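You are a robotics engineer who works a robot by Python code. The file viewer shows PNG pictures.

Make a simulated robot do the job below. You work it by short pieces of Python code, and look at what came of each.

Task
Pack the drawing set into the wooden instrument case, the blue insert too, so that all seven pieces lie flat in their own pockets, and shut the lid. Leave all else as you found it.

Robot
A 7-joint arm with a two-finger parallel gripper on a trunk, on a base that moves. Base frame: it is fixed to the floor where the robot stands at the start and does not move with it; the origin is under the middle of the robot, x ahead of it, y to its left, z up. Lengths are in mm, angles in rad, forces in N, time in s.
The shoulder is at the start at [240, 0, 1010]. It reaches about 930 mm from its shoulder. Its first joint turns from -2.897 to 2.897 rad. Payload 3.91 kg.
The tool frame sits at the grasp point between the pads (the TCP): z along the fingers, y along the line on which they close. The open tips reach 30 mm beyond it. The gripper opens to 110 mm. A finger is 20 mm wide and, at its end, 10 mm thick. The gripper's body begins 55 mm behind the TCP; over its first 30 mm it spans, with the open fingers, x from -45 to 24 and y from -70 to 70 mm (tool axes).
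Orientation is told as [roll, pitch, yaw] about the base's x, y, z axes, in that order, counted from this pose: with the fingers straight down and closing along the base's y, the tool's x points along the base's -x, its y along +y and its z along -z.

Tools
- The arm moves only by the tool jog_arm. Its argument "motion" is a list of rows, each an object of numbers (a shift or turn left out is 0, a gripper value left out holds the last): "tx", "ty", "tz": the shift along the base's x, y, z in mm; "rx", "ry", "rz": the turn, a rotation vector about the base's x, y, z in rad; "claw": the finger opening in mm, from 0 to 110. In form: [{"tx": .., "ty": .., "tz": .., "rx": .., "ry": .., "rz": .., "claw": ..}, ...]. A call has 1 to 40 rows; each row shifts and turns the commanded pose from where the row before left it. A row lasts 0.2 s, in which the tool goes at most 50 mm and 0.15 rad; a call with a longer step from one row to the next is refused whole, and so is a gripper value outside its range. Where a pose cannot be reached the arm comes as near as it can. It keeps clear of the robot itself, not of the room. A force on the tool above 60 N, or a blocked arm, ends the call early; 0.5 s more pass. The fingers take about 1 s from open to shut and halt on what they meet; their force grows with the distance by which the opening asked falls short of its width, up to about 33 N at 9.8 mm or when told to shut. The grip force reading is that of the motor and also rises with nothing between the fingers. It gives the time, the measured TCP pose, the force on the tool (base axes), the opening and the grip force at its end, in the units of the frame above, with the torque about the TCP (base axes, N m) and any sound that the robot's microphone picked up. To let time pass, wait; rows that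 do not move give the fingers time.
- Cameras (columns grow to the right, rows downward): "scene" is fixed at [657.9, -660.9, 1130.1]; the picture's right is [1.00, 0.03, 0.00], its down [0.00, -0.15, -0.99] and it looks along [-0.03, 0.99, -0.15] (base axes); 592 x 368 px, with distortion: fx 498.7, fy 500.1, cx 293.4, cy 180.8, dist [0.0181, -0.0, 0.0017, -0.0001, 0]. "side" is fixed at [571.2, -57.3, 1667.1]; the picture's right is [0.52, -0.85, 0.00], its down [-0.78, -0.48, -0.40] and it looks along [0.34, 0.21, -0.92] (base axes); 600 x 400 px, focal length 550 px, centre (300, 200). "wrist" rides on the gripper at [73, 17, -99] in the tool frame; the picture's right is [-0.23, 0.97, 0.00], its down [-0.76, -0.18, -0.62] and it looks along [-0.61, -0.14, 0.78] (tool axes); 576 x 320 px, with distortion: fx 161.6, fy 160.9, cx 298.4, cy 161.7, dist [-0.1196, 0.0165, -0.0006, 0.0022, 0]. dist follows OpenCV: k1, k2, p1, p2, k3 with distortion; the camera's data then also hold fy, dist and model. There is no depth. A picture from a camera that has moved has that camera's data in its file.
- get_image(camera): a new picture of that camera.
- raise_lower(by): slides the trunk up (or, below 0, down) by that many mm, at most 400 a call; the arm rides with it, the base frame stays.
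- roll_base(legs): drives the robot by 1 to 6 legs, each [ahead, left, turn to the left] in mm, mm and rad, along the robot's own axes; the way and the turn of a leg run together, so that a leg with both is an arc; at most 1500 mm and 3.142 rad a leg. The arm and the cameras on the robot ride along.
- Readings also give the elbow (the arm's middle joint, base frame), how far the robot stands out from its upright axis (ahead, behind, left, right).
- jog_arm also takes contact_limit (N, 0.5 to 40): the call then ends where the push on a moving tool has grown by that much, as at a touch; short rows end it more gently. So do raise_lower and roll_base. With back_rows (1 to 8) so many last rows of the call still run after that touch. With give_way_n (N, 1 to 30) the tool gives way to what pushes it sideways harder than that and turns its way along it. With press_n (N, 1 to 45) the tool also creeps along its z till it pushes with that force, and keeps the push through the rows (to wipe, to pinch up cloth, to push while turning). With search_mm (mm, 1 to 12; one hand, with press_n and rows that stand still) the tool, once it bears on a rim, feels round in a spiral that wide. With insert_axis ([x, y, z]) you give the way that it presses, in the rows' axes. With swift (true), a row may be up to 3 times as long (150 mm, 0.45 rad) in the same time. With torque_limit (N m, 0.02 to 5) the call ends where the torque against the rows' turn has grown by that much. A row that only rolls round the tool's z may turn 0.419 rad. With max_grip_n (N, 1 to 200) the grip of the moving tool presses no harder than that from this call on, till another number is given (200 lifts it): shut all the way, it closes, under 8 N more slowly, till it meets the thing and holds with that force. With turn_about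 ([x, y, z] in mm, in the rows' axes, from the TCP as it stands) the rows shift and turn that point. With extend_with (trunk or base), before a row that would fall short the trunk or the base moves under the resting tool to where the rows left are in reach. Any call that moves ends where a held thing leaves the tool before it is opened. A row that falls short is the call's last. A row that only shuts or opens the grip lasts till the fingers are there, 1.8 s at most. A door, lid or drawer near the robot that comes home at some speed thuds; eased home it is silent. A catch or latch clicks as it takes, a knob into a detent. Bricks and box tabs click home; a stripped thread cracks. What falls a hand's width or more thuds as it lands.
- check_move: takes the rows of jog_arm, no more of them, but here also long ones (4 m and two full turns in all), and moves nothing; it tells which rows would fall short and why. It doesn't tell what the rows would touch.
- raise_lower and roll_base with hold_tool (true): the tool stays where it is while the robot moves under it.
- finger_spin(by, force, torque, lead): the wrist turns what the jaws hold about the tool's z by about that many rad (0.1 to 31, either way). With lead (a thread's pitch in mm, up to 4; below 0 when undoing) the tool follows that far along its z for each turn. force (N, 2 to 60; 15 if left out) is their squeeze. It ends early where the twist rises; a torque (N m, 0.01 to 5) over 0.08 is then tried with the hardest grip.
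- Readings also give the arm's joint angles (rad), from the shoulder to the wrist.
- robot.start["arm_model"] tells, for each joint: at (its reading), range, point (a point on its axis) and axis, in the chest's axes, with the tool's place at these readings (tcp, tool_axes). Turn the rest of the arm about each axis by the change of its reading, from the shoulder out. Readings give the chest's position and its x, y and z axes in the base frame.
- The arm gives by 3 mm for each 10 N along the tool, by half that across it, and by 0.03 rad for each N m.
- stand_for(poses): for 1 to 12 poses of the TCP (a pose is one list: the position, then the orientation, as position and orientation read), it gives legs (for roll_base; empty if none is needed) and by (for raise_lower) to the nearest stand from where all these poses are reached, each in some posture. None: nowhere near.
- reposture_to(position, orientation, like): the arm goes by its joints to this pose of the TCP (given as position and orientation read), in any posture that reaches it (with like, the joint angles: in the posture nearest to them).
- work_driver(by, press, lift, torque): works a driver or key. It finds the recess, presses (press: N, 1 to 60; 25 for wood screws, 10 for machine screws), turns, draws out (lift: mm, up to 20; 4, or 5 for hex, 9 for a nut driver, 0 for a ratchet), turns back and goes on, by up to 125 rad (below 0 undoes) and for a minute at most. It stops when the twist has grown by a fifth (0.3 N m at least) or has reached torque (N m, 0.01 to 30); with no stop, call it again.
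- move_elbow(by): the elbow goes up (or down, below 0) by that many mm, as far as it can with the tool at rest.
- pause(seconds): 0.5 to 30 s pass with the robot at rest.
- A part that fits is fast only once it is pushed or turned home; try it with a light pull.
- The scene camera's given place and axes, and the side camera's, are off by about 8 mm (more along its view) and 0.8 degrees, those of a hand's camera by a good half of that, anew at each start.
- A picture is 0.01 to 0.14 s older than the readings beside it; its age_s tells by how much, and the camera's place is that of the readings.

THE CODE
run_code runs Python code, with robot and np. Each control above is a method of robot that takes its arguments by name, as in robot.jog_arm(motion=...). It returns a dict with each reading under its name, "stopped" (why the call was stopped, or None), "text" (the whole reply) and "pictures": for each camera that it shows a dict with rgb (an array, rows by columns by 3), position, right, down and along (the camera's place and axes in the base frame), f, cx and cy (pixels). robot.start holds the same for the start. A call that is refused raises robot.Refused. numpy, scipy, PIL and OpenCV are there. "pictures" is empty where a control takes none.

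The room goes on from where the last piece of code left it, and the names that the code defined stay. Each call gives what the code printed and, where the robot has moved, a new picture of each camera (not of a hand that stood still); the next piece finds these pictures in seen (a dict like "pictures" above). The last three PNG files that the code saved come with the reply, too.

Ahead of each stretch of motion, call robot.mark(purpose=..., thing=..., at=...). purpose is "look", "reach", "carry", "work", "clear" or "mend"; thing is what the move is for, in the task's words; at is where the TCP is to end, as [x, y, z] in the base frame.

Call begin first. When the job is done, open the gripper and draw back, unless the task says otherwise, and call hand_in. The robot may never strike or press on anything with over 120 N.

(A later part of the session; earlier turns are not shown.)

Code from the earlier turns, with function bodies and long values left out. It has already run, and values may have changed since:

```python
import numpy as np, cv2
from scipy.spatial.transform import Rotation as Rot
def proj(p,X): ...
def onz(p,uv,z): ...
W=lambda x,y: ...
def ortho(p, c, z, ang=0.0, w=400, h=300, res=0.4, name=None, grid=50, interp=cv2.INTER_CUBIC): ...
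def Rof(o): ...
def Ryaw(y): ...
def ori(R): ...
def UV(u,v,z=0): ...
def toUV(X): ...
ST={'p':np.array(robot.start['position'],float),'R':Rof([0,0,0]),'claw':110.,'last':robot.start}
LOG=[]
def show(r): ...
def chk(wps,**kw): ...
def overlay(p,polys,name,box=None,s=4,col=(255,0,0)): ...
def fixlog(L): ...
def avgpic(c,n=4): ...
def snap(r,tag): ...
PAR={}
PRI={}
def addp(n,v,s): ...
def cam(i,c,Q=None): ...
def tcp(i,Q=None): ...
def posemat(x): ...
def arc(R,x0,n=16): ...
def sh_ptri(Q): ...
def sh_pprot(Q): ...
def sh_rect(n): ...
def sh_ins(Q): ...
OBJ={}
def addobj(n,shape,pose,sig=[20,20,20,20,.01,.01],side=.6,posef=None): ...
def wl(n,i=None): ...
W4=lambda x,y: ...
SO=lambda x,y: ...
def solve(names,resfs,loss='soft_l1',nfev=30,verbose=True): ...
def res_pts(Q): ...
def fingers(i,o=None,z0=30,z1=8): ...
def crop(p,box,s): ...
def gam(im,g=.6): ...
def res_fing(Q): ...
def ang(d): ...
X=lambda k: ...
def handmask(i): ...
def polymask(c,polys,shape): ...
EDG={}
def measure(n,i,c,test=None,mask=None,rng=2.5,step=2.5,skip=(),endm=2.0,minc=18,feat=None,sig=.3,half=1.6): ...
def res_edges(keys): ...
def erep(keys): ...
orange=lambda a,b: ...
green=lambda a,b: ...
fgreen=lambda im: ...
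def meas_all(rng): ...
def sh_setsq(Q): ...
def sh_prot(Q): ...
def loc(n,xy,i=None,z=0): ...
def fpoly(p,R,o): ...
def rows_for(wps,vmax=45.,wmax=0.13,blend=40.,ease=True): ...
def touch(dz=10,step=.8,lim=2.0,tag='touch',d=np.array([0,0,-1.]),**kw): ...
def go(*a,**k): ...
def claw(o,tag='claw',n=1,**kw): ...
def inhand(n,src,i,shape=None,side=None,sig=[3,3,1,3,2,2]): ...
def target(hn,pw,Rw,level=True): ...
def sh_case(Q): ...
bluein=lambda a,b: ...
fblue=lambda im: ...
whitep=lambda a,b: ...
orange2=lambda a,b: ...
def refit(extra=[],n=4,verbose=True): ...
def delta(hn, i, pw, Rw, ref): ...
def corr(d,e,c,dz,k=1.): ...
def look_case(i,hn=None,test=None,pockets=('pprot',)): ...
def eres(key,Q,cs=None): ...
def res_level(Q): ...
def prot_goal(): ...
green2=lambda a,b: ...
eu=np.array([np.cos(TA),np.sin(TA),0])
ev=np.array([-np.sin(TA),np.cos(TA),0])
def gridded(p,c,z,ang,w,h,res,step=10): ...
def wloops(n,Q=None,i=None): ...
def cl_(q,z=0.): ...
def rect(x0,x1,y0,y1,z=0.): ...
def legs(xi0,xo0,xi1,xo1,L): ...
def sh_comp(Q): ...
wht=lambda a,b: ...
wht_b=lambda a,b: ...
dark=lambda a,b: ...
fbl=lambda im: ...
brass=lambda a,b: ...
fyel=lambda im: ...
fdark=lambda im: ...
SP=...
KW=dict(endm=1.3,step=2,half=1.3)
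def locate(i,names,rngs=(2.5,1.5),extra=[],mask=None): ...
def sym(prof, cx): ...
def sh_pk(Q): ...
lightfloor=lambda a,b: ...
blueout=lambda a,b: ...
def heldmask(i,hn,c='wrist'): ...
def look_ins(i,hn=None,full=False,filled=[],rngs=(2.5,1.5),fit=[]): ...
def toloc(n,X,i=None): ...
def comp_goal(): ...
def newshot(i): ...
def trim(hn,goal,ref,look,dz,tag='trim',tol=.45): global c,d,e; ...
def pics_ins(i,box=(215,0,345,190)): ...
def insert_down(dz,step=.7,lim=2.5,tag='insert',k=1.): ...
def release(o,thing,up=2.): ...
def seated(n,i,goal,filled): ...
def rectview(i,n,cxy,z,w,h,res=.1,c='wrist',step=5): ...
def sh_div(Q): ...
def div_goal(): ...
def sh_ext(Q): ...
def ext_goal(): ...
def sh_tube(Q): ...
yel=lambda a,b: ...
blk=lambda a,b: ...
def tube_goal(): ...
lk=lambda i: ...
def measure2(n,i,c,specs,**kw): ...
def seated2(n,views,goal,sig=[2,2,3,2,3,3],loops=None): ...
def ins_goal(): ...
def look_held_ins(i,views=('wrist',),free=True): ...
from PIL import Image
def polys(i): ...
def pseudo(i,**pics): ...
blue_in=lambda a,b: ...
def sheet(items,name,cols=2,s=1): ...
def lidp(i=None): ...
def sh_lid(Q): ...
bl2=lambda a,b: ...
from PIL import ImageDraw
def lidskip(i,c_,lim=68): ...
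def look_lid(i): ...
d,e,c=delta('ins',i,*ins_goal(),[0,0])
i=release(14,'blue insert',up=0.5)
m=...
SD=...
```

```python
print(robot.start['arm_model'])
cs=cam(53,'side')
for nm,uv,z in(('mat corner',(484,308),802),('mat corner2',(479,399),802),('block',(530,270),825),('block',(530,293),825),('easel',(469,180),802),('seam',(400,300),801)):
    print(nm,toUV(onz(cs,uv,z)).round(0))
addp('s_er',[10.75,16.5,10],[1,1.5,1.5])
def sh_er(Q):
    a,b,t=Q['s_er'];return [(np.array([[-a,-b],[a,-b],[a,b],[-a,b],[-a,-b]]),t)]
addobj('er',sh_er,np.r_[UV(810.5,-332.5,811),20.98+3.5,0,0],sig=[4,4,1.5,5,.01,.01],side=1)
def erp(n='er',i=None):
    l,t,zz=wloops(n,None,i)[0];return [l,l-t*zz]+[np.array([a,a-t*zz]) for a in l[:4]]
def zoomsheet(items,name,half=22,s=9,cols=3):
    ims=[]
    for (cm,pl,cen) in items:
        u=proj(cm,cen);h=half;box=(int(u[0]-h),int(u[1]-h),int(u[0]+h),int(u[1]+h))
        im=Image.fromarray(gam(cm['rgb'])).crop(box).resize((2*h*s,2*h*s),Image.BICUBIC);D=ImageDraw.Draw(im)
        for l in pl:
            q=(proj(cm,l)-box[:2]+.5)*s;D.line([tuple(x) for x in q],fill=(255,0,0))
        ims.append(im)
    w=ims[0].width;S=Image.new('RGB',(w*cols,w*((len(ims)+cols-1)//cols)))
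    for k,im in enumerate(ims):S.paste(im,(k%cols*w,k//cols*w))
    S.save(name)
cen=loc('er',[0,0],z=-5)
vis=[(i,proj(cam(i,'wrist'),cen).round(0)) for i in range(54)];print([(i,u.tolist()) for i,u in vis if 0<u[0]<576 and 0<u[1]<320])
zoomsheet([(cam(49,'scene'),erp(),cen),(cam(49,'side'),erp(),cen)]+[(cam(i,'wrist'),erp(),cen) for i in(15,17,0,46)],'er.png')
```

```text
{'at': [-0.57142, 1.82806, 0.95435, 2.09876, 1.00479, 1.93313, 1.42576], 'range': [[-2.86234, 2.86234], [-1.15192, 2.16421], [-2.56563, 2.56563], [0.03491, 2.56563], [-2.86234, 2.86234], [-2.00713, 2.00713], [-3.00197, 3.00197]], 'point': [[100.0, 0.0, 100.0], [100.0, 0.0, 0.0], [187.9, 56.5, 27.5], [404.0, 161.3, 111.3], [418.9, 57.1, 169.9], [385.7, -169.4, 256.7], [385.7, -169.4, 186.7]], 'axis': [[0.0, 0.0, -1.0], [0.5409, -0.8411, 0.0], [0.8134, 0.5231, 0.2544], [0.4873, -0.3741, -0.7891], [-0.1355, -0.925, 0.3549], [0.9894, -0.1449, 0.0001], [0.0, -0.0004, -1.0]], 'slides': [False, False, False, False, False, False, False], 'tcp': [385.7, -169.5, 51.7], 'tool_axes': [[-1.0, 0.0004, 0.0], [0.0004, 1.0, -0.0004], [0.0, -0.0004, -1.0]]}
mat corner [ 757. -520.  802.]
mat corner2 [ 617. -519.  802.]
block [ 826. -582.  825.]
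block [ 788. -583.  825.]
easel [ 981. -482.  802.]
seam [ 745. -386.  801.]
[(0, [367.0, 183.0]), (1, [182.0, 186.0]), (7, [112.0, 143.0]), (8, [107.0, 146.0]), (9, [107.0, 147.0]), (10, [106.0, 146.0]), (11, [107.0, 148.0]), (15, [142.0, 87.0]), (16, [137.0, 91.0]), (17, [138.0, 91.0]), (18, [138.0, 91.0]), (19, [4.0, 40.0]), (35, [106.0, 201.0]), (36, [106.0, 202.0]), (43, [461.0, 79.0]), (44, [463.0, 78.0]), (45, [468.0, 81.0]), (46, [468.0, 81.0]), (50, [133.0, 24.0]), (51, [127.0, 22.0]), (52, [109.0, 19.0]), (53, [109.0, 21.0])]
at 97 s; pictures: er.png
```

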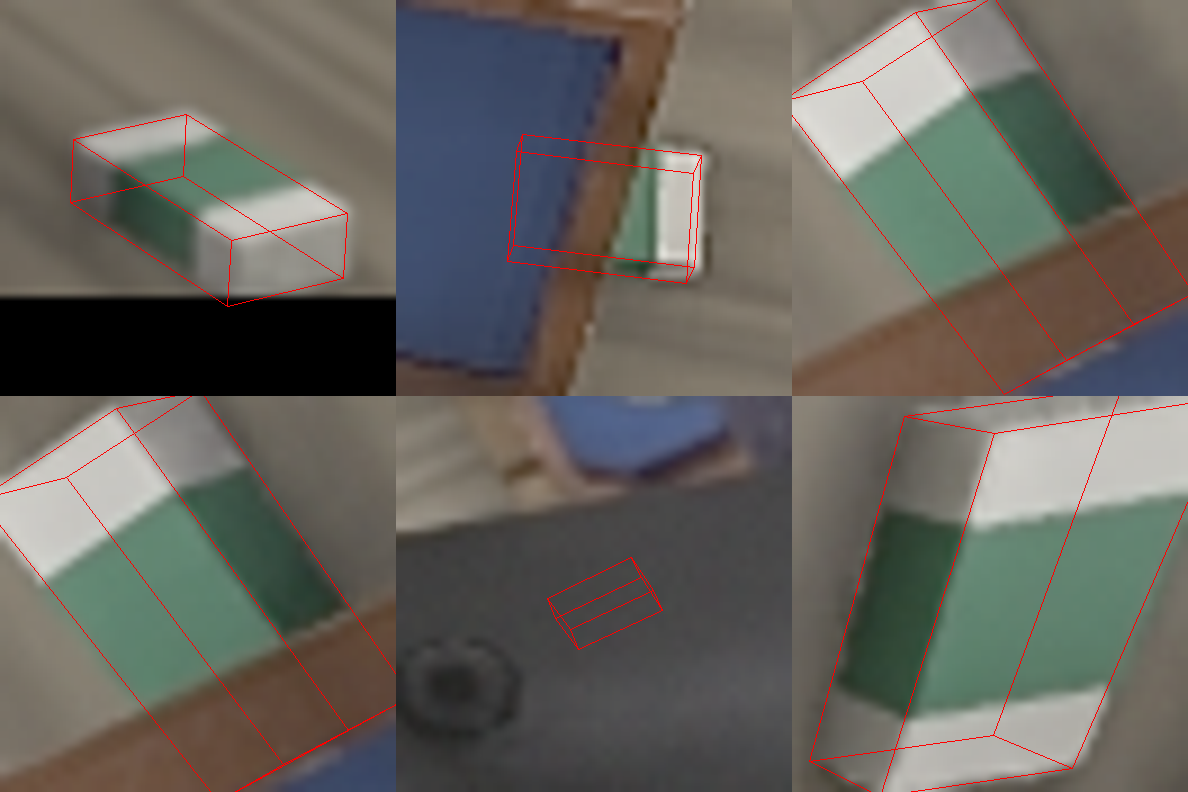

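```python
OBJ['er']['side']=0
def lidbox():
    p,R=posemat(PAR['o_lid']);return [np.array([p+R@[x,y,z] for x,y in[(-67,-117),(67,-117),(67,117),(-67,117)]]) for z in(0,-18)]
def lidmask(i,c_):
    cm=cam(i,c_);p,R=posemat(PAR['o_lid']);m=np.zeros(cm['rgb'].shape[:2],np.uint8)
    for z in(0,-9,-18):
        for x in np.arange(-67,67,10):
            for y in np.arange(-117,-60,10):
                q=np.array([p+R@[a,b,z] for a,b in[(x,y),(x+10,y),(x+10,y+10),(x,y+10)]]);D=q-cm['position']
                if (D@cm['along']/np.linalg.norm(D,axis=1)).min()>.4: cv2.fillPoly(m,[np.round(proj(cm,q)).astype(np.int32)],1)
    return m
V=[(15,'wrist'),(17,'wrist'),(43,'wrist'),(46,'wrist'),(49,'scene')]
for rng in(2,1.3):
    for i,c_ in V: measure('er',i,c_,lambda a,b:True,rng=rng,mask=lidmask(i,c_) if i in(15,17) else None,sig=.4 if c_=='wrist' else 1.,**KW)
    ks=[('er',i,c_) for i,c_ in V];SD=solve(['o_er','s_er'],[res_edges(ks)],verbose=False)
erep(ks);print(toUV(PAR['o_er'][:3]),PAR['o_er'][3]-20.98,PAR['s_er'],SD)
AM=robot.start['arm_model']
def fk(q,chest_p,chest_ax):
    P=np.array(AM['point']);A=np.array(AM['axis']);T=np.array(AM['tcp']);Rt=np.array(AM['tool_axes']).T
    for j in range(7):
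        Rj=Rot.from_rotvec(A[j]*(q[j]-AM['at'][j])).as_matrix();o=P[j].copy()
        P[j+1:]=(P[j+1:]-o)@Rj.T+o;A[j+1:]=A[j+1:]@Rj.T;T=Rj@(T-o)+o;Rt=Rj@Rt
    C=np.array(chest_ax).T;return P@C.T+chest_p,C@T+chest_p,C@Rt
r0=robot.pause.__doc__ if False else None
L=ST['last'];P,T,Rt=fk(L['joint angles'],np.array(L['chest position']),L['chest axes']);print(np.array([toUV(p) for p in P]).round(0),T,L['position'])
def Rlean(yaw,th):
    R=Ryaw(yaw);return Rot.from_rotvec(R[:,1]*th).as_matrix()@R
yE=np.radians(PAR['o_er'][3]+90)
for th in(.6,-.6): print(th,toUV(Rlean(yE,th)[:,2]*100)-toUV(np.zeros(3)))
zoomsheet([(cam(49,'scene'),erp(),cen),(cam(49,'side'),erp(),cen)]+[(cam(i,'wrist'),erp(),cen) for i in(15,17,43,46)],'er.png',half=33,s=6)
lb=lidbox();overlay(cam(49,'scene'),[np.vstack([l,l[:1]]) for l in lb],'ov_scene.png',box=(320,190,490,368),s=5)
```

```text
('er', 15, 'wrist') 35 mean 0.17 rms 0.27
('er', 17, 'wrist') 37 mean 0.09 rms 0.26
('er', 43, 'wrist') 61 mean -0.05 rms 0.37
('er', 46, 'wrist') 64 mean -0.12 rms 0.32
('er', 49, 'scene') 30 mean 0.00 rms 0.34
[ 810.29 -332.79  811.33] 4.810107653352198 [10.64 16.38 10.  ] {'o_er': array([0.05, 0.05, 0.04, 0.24, 0.01, 0.01]), 's_er': array([0.04, 0.06, 1.5 ])}
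[[ 418.   -5. 1107.]
 [ 418.   -5. 1007.]
 [ 507.   50. 1032.]
 [ 734.  149. 1093.]
 [ 742.   29. 1087.]
 [ 690. -208. 1059.]
 [ 690. -208.  989.]] [718.34  52.79 854.28] [719.6, 52.3, 855.1]
0.6 [  4.73 -56.27 -82.53]
-0.6 [ -4.73  56.27 -82.53]
at 97 s; pictures: er.png, ov_scene.png
```

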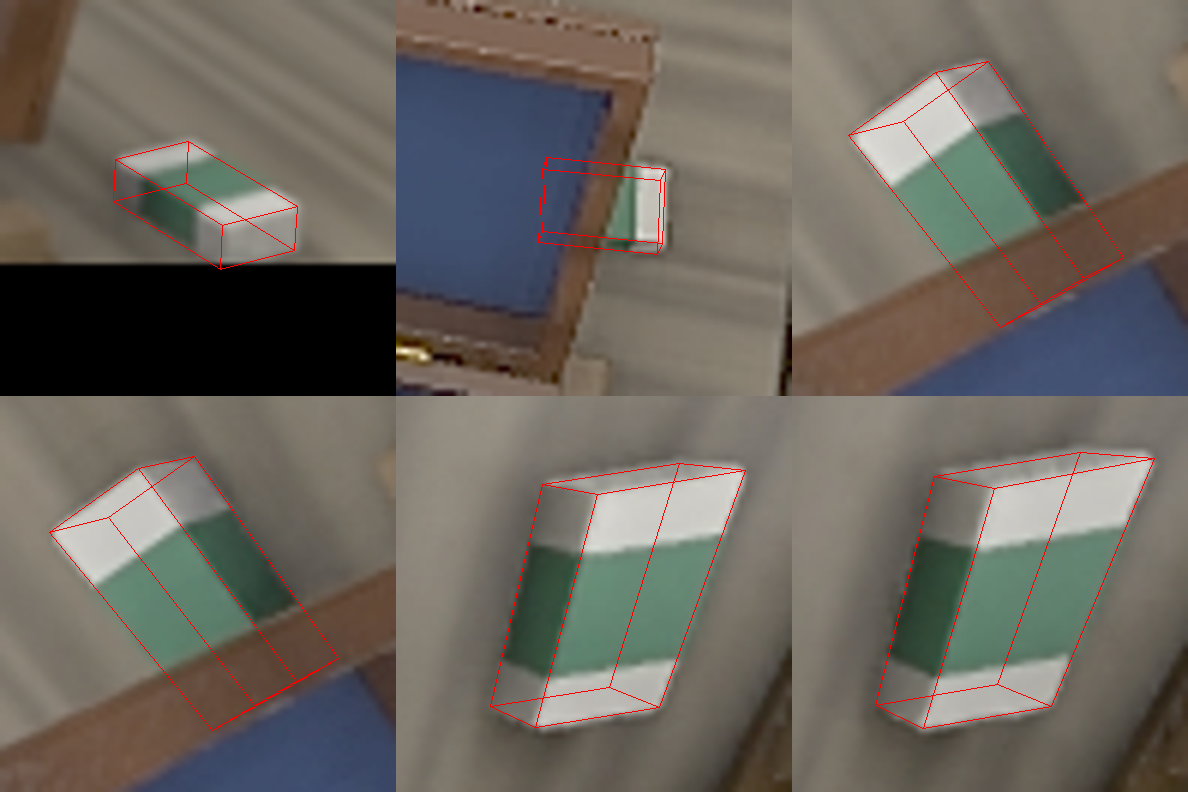

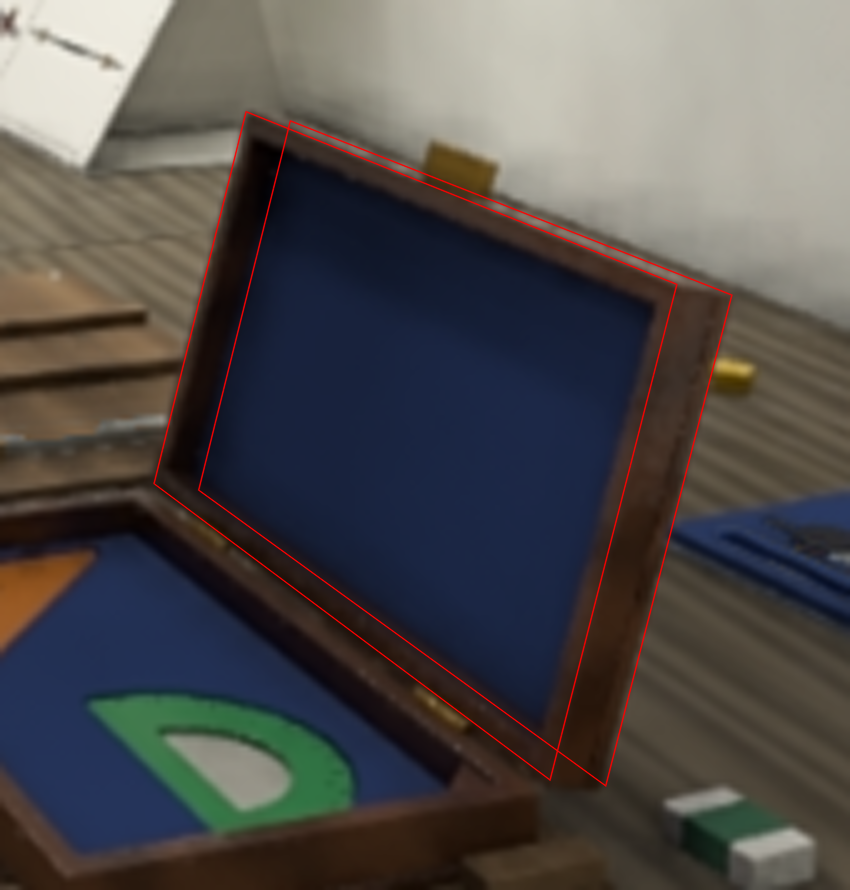

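```python
TH=-0.6
RE=Rlean(yE,TH)
corner=loc('er',[0,-1.3],z=-5.7)
pE=corner-30*RE[:,2]-9.5*RE[:,0]
pre=pE-50*RE[:,2]
print(toUV(pE),toUV(pre),ori(RE))
def handpts(p,R,o=33):
    pts=[]
    for y in np.linspace(-70,70,15):
        for x in np.linspace(-45,24,6):
            for z in np.linspace(-55,-125,6): pts.append([x,y,z])
    for sg in(-1,1):
        for z in np.linspace(30,-55,18):
            for x in(-10,10):
                for y in(o/2,o/2+(10 if z>15 else 18)): pts.append([x,sg*y,z])
    return np.array(pts)@R.T+p
def liddist(X):
    p,R=posemat(PAR['o_lid']);Y=(X-p)@R-[0,0,-9];return np.linalg.norm(np.maximum(np.abs(Y)-[67,117,9],0),axis=1).min()
def sim(wps,o=33,**kw):
    rows,*_=rows_for(wps,**kw);p=ST['p'].copy();R=ST['R'].copy()
    for r_ in rows:
        p=p+[r_.get('tx',0),r_.get('ty',0),r_.get('tz',0)];R=Rot.from_rotvec([r_.get('rx',0),r_.get('ry',0),r_.get('rz',0)]).as_matrix()@R
        H=handpts(p,R,o);print(toUV(p).round(0),'lid',round(liddist(H),1),'lowest',H[:,2].min().round(1),r_.get('claw'))
u0,v0,_=toUV(ST['p'])
wps=[(UV(u0,v0,890),None,None),(UV(700,-380,900),Rlean(np.radians(113),TH),33),(pre,RE,33)]
sim(wps,blend=30);chk(wps,blend=30);chk(wps+[(pE,RE,33)],blend=30);print(liddist(handpts(pE,RE)))
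```

```text
[ 811.16 -343.15  835.75] [ 813.52 -371.28  877.02] [ 0.   -0.6   2.02]
[ 688. -208.  879.] lid 24.3 lowest 848.8 33.0
[ 691. -241.  892.] lid 24.7 lowest 860.9 33.0
[ 693. -276.  894.] lid 21.5 lowest 862.4 33.0
[ 695. -311.  896.] lid 21.0 lowest 864.3 33.0
[ 698. -347.  898.] lid 25.0 lowest 866.8 33.0
[ 716. -377.  897.] lid 37.7 lowest 866.1 33.0
[ 758. -376.  888.] lid 24.3 lowest 857.9 33.0
[ 799. -372.  880.] lid 24.0 lowest 849.5 33.0
[ 814. -371.  877.] lid 23.9 lowest 846.6 33.0
9 every row is in reach
10 every row is in reach
4.820803944370397
at 97 s; pictures: scene, wrist, side
```

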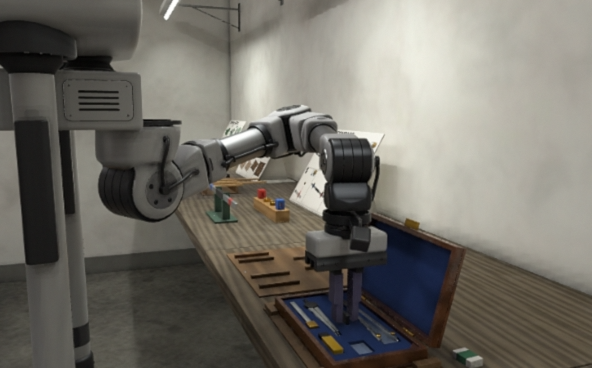

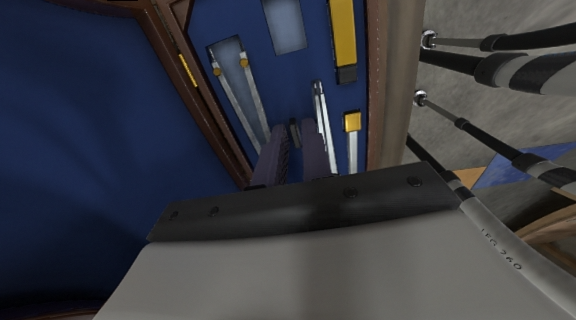

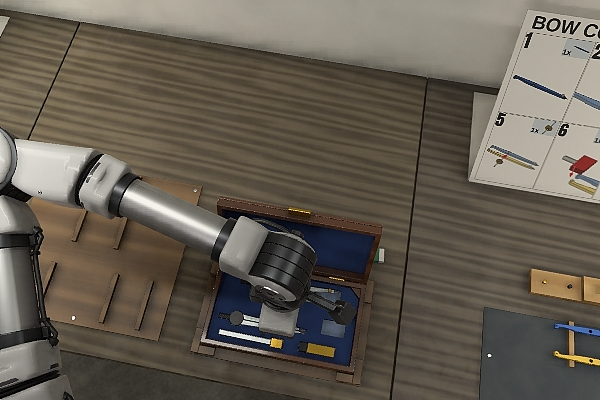

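```python
robot.mark(purpose='reach',thing='eraser',at=pE.round(1).tolist())
pre=pE-42*RE[:,2]
wps=[(UV(u0,v0,892),None,None),(UV(700,-380,900),Rlean(np.radians(113),TH),32),(pre,RE,32)]
rows,p_,R_,c_=rows_for(wps,vmax=40,blend=30);rows[0]['claw']=14.
r=robot.jog_arm(motion=rows+[{},{}]);show(r)
if r['stopped']: ST['p']=np.array(r['position'],float);ST['R']=Rof(r['orientation'])
else: ST['p'],ST['R']=p_,R_
ST['claw']=32.;ST['last']=r;i=snap(r,'before eraser');newshot(i);print(i,toUV(LOG[i]['p']),toUV(pre))
P,T,Rt=fk(r['joint angles'],np.array(r['chest position']),r['chest axes']);print(np.array([toUV(p) for p in P]).round(0))
```

```text
t 99.2 pos [892.6, -51.4, 869.0] ori [0.001, -0.606, 2.025] F [-1.3, -0.5, 0.3] T [-0.01, 0.0, 0.03] open 32.0 gf 0.0 
 q [0.298, 1.878, 1.944, 1.23, 1.187, 1.946, 0.068] elbow [740.7, 137.4, 1105.9] stopped None
   ['mean force: [0.36, 0.27, 0.28]', "joints allow a turn about the tool's z of: [2.967, -3.142]"]
54 [ 814.45 -367.9   869.37] [ 813.15 -366.78  870.42]
[[ 419.   -5. 1108.]
 [ 419.   -5. 1008.]
 [ 517.  -35. 1041.]
 [ 741. -138. 1105.]
 [ 790. -247. 1093.]
 [ 827. -483. 1037.]
 [ 823. -443.  980.]]
at 99 s; pictures: scene, wrist, side
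```

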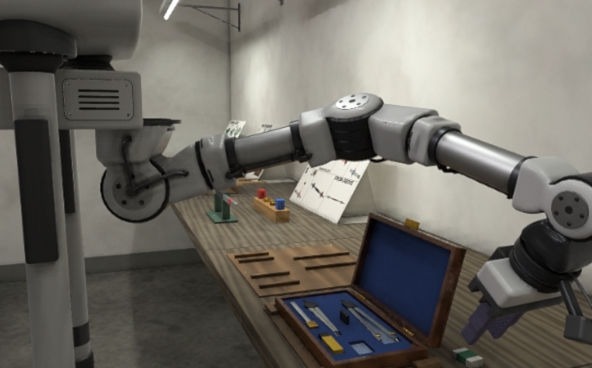

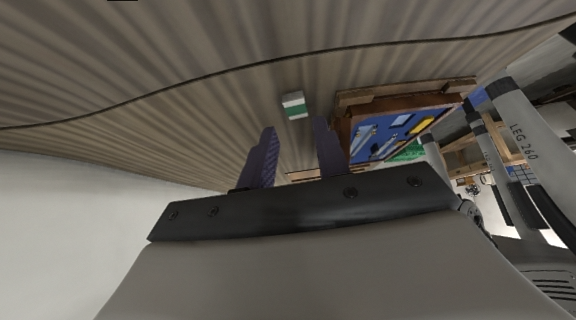

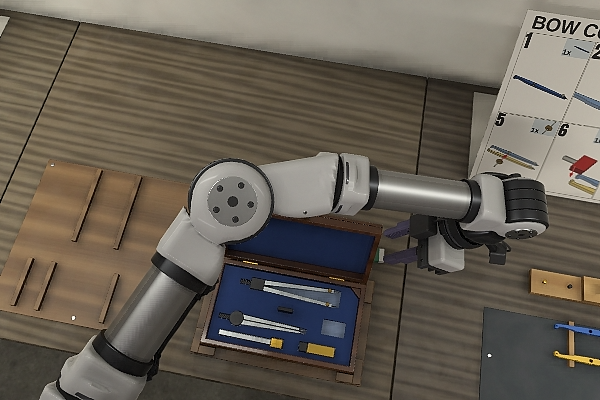

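```python
def ermodel(n='er',i=None):
    return erp(n,i)+[np.array([OBJ[n]['posef'](PAR,i)[0]+OBJ[n]['posef'](PAR,i)[1]@[x,y,0] for x in(-10.6,10.6)]) for y in(-8.5,8.5)]
for rng in(2.5,1.3):
    measure('er',54,'wrist',lambda a,b:True,rng=rng,sig=.4,**KW);SD=solve(['dp54'],[res_edges([('er',54,'wrist')])],verbose=False)
erep([('er',54,'wrist')]);print(PAR['dp54'],SD,toUV(tcp(54)[0]),toUV(ST['p']))
lb=lidbox()
overlay(cam(54,'wrist'),erp()+list(fingers(54))+[lb[0][:2],lb[1][:2],np.array([lb[0][0],lb[1][0]])],'ov_w.png',box=(230,60,380,180),s=8)
```

```text
('er', 54, 'wrist') 32 mean 0.01 rms 0.16
[ 0.28  0.65  0.85  0.51  0.14 -0.13] {'dp54': array([0.25, 0.53, 0.43, 1.76, 1.77, 1.77])} [ 814.94 -367.4   870.21] [ 813.15 -366.78  870.42]
at 99 s; pictures: ov_w.png
```

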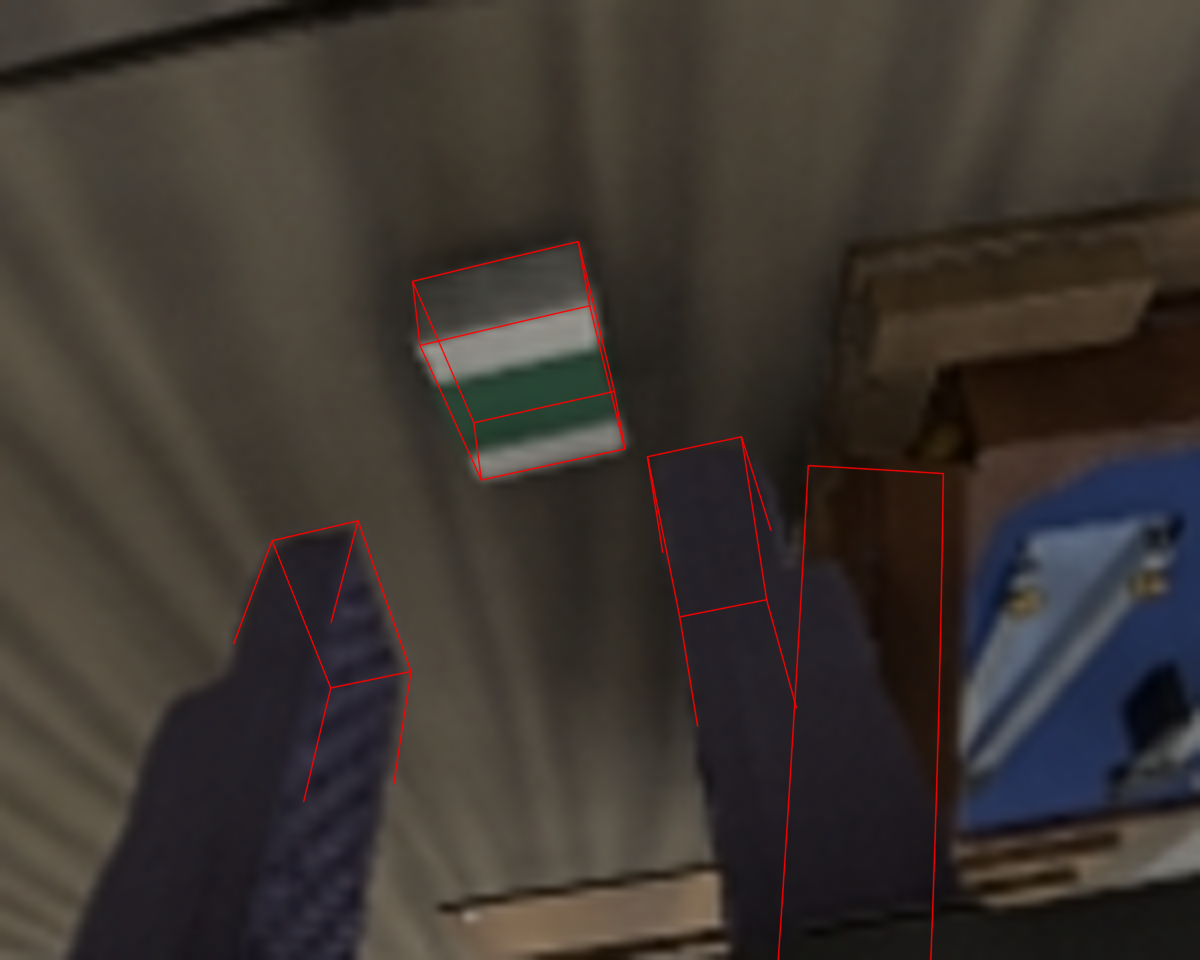

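```python
r=go([(pE-1.2*eu+[0,0,-.3],RE,None)],'at eraser',vmax=8,extra=[{},{}],contact_limit=4);i=len(LOG)-1
def hm(i): return None
for rng in(2.5,1.3):
    measure('er',i,'wrist',lambda a,b:True,rng=rng,sig=.4,**KW);SD=solve(['dp%d'%i],[res_edges([('er',i,'wrist')])],verbose=False)
erep([('er',i,'wrist')]);print(PAR['dp%d'%i],SD,toUV(tcp(i)[0]),toUV(pE))
pt,Rt=tcp(i);cn=pt+30*Rt[:,2]+9.5*Rt[:,0];pe,Re=posemat(PAR['o_er']);print('corner in eraser frame',(cn-pe)@Re)
overlay(cam(i,'wrist'),erp()+list(fingers(i)),'ov_w.png',box=(230,80,380,200),s=8)
p_=avgpic('scene',4);box=(420,260,560,368);Image.fromarray(gam(p_['rgb'])).crop(box).resize((140*8,108*8),Image.LANCZOS).save('z_scene.png')
```

```text
t 101.6 pos [880.5, -31.2, 834.1] ori [0.0, -0.606, 2.025] F [-0.7, 0.0, -0.1] T [-0.02, -0.01, 0.0] open 32.0 gf 0.1 
 q [0.239, 1.862, 1.979, 1.342, 1.196, 1.866, 0.028] elbow [743.7, 156.5, 1101.3] stopped None
   ['mean force: [0.06, -0.33, -0.39]', "joints allow a turn about the tool's z of: [2.967, -3.142]"]
 log 55 at eraser err [ 1.38 -0.8  -1.35]
  mean pose [880.17 -30.76 834.56] [  -0.86 -605.6  2024.31]
('er', 55, 'wrist') 37 mean -0.16 rms 0.50
[ 0.04  1.52  0.06 -1.04 -0.2  -0.09] {'dp55': array([0.2 , 0.52, 0.32, 1.76, 1.77, 1.78])} [ 811.38 -342.45  834.62] [ 811.16 -343.15  835.75]
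corner in eraser frame [ 0.27 -0.48 -6.79]
at 102 s; pictures: scene, wrist, side, ov_w.png, z_scene.png
```

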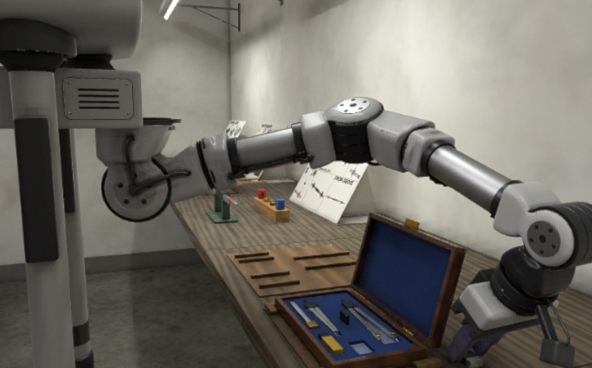

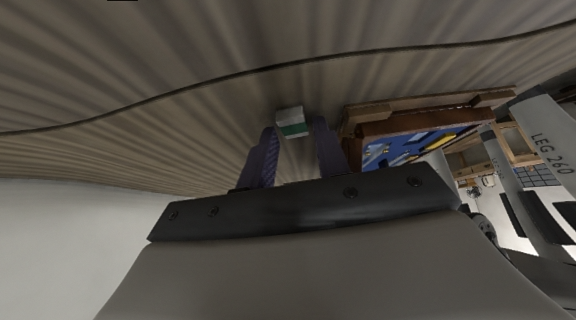

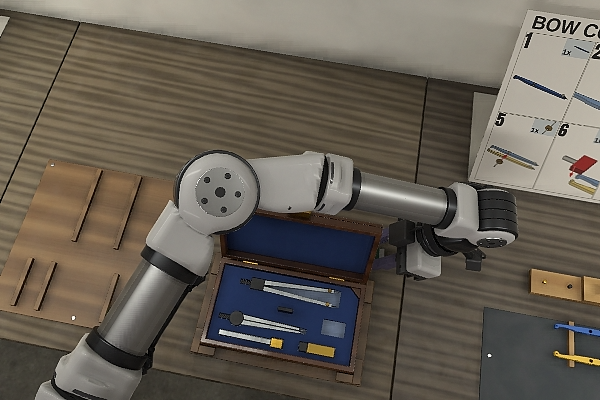

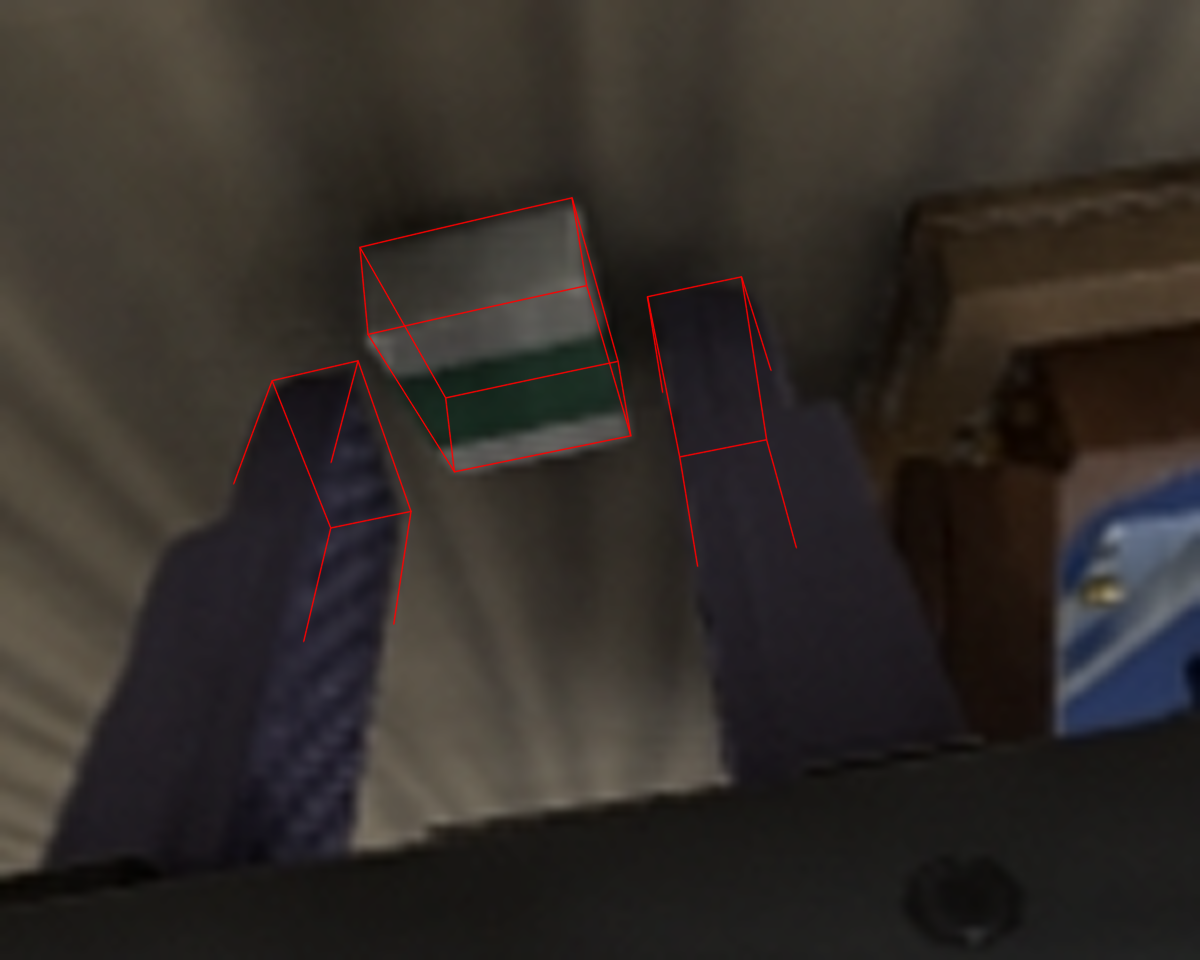

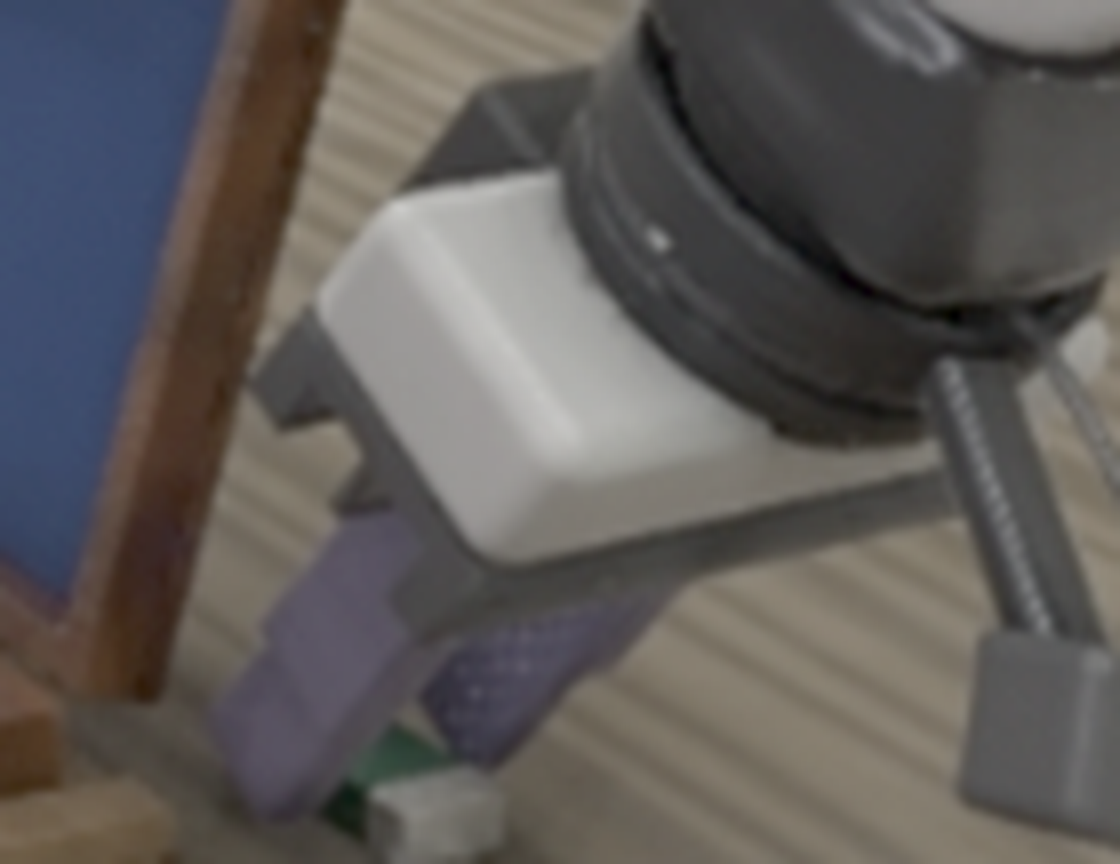

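```python
r=claw(0,'grip eraser',n=1,max_grip_n=16);i=len(LOG)-1
PAR['dp%d'%i]=np.r_[tcp(55)[0]-LOG[i]['p'],0,0,0]
inhand('er','er',i,sig=[1.5,1.5,1.5,2,2,2])
for rng in(2.5,1.3):
    measure('er_h',i,'wrist',lambda a,b:True,rng=rng,sig=.4,**KW);SD=solve(['h_er'],[res_edges([('er_h',i,'wrist')])],verbose=False)
erep([('er_h',i,'wrist')]);print(PAR['h_er'],PRI['h_er'][0],SD)
overlay(cam(i,'wrist'),erp('er_h',i)+list(fingers(i)),'ov_w.png',box=(250,90,350,170),s=10)
```

```text
t 102.8 pos [880.5, -31.2, 834.0] ori [0.0, -0.606, 2.025] F [0.2, 0.2, 0.0] T [0.01, 0.01, -0.02] open 21.4 gf 15.7 
 q [0.239, 1.862, 1.979, 1.342, 1.196, 1.864, 0.028] elbow [743.7, 156.5, 1101.3] stopped None
   ['mean force: [0.04, 0.11, -0.07]', "joints allow a turn about the tool's z of: [2.967, -3.142]"]
 log 56 grip eraser [880.16 -30.71 834.46]
('er_h', 56, 'wrist') 13 mean 0.02 rms 0.19
[ -4.58   0.24 -24.51 -89.83 -35.99  -0.32] [ -5.27   0.27 -24.68 -90.21 -34.7   -0.08] {'h_er': array([0.66, 1.5 , 1.33, 1.59, 0.53, 1.59])}
at 103 s; pictures: scene, wrist, side, ov_w.png
```

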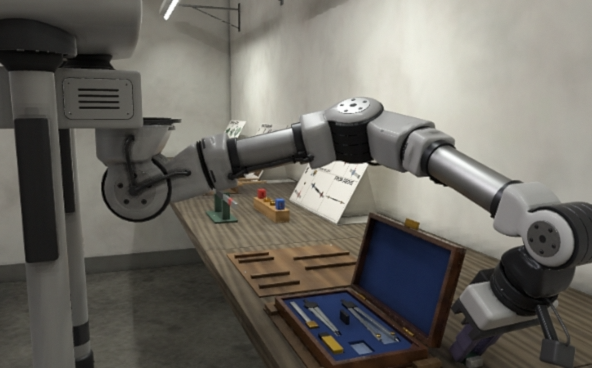

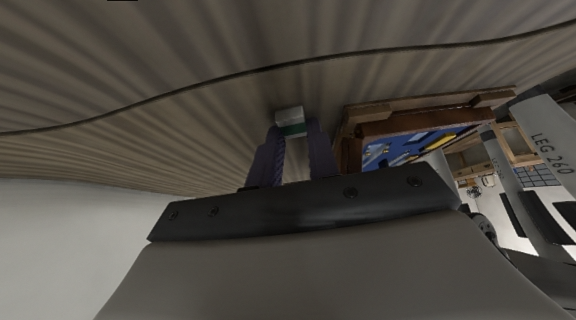

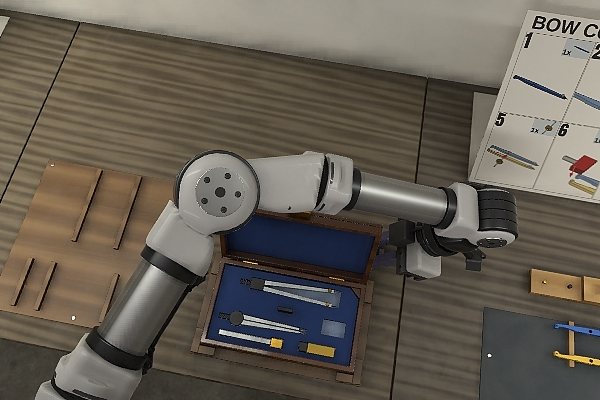

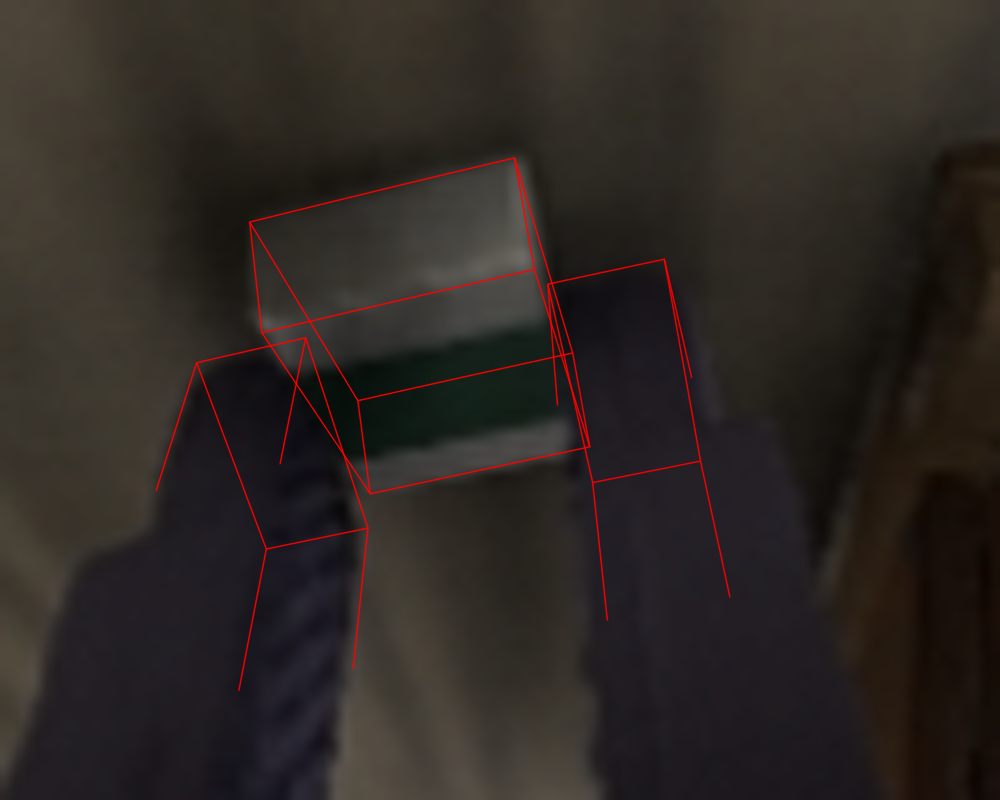

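```python
h0=np.array([-5.1,0.,-24.65,-90,-34.8,0.]);addp('h_er',h0,[1,.3,.7,.5,1.5,.5]);EDG.pop(('er_h',56,'wrist'))
def er_goal():
    p,R=posemat(PAR['o_ins']);R=Rot.from_euler('z',PAR['o_ins'][3],degrees=True).as_matrix()
    return loc('ins',PAR['k_er'][:2],z=10-PAR['t_pk'][0]),R
pT,RT=target('er',*er_goal(),level=False);print(toUV(pT),ori(RT))
robot.mark(purpose='carry',thing='eraser',at=pT.round(1).tolist())
uT,vT,zT=toUV(pT)
wps=[(ST['p']-52*ST['R'][:,2],None,None),(UV(700,-368,892),RT,None),(UV(uT,vT-8,886),RT,None),(UV(uT,vT,zT+10.5),RT,None)]
sim(wps,o=22,vmax=35,blend=25);chk(wps,vmax=35,blend=25)
```

```text
[ 676.51 -296.56  849.93] [ 0.   -0.61  1.93]
[ 811. -353.  849.] lid 11.9 lowest 818.9 None
[ 806. -369.  874.] lid 20.7 lowest 843.6 None
[ 778. -371.  883.] lid 20.8 lowest 852.2 None
[ 747. -370.  886.] lid 19.4 lowest 855.9 None
[ 717. -368.  890.] lid 34.3 lowest 859.5 None
[ 694. -350.  890.] lid 32.9 lowest 859.9 None
[ 683. -322.  887.] lid 34.1 lowest 857.1 None
[ 677. -300.  871.] lid 32.6 lowest 840.3 None
[ 677. -297.  860.] lid 29.9 lowest 830.1 None
9 every row is in reach
at 103 s; pictures: scene, wrist, side
```

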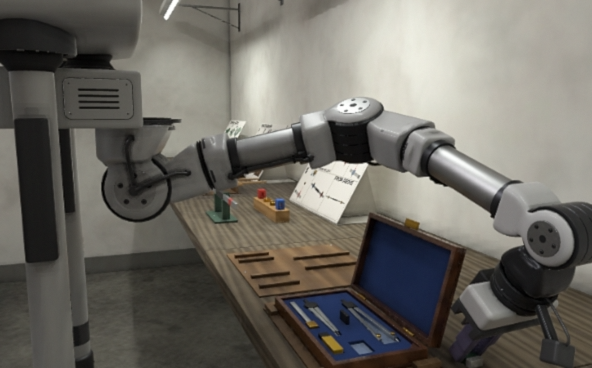

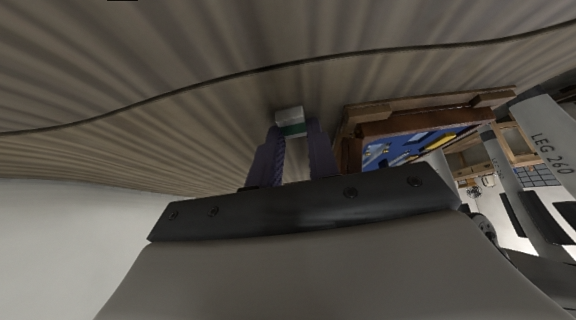

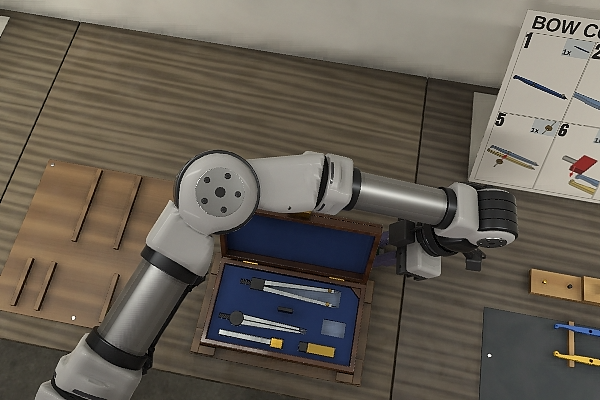

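```python
wps[-1]=(UV(uT,vT,zT+16),RT,None)
r=go(wps,'eraser over pocket',vmax=32,blend=25,extra=[{'tz':-4.},{'tz':-2.},{},{}]);i=len(LOG)-1
if not r['stopped']: ST['p']=ST['p']+[0,0,-6]
LOG[i]['pics']['wrist']=dict(LOG[i]['pics']['wrist'],rgb=avgpic('wrist',6)['rgb'])
d,e,c=delta('er',i,*er_goal(),[0,0]);print(d@eu,d@ev)
overlay(cam(i,'wrist'),erp('er_h',i)+wl('pk',i)+wl('ins',i),'ov_w.png',box=(190,70,400,190),s=6)
Image.fromarray(gam(cam(i,'wrist')['rgb'])).crop((190,70,400,190)).resize((1260,720),Image.LANCZOS).save('z_w.png')
cs=dict(cam(i,'scene'),rgb=avgpic('scene',6)['rgb']);overlay(cs,erp('er_h',i)+wl('pk',i)[4:],'ov_scene.png',box=(310,290,420,368),s=9)
```

```text
t 105.5 pos [740.3, -34.1, 858.8] ori [-0.004, -0.608, 1.937] F [0.3, -0.1, -0.1] T [0.04, -0.03, -0.04] open 21.2 gf 15.6 
 q [0.127, 2.002, 1.859, 1.866, 1.051, 1.782, -0.271] elbow [725.3, 189.8, 1147.8] stopped None
   ['mean force: [-0.31, -0.41, -0.05]', "joints allow a turn about the tool's z of: [3.316, -2.793]"]
 log 57 eraser over pocket err [ 2.45  0.58 -7.13]
  mean pose [739.62 -34.49 858.94] [  -3.03 -608.54 1935.91]
delta at ref [-1.81 -0.23 -9.02] turn mrad [-1.98  1.91 -0.86]
-1.7717509317953548 0.4311290403209704
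at 106 s; pictures: scene, wrist, side, ov_w.png, z_w.png, ov_scene.png
```

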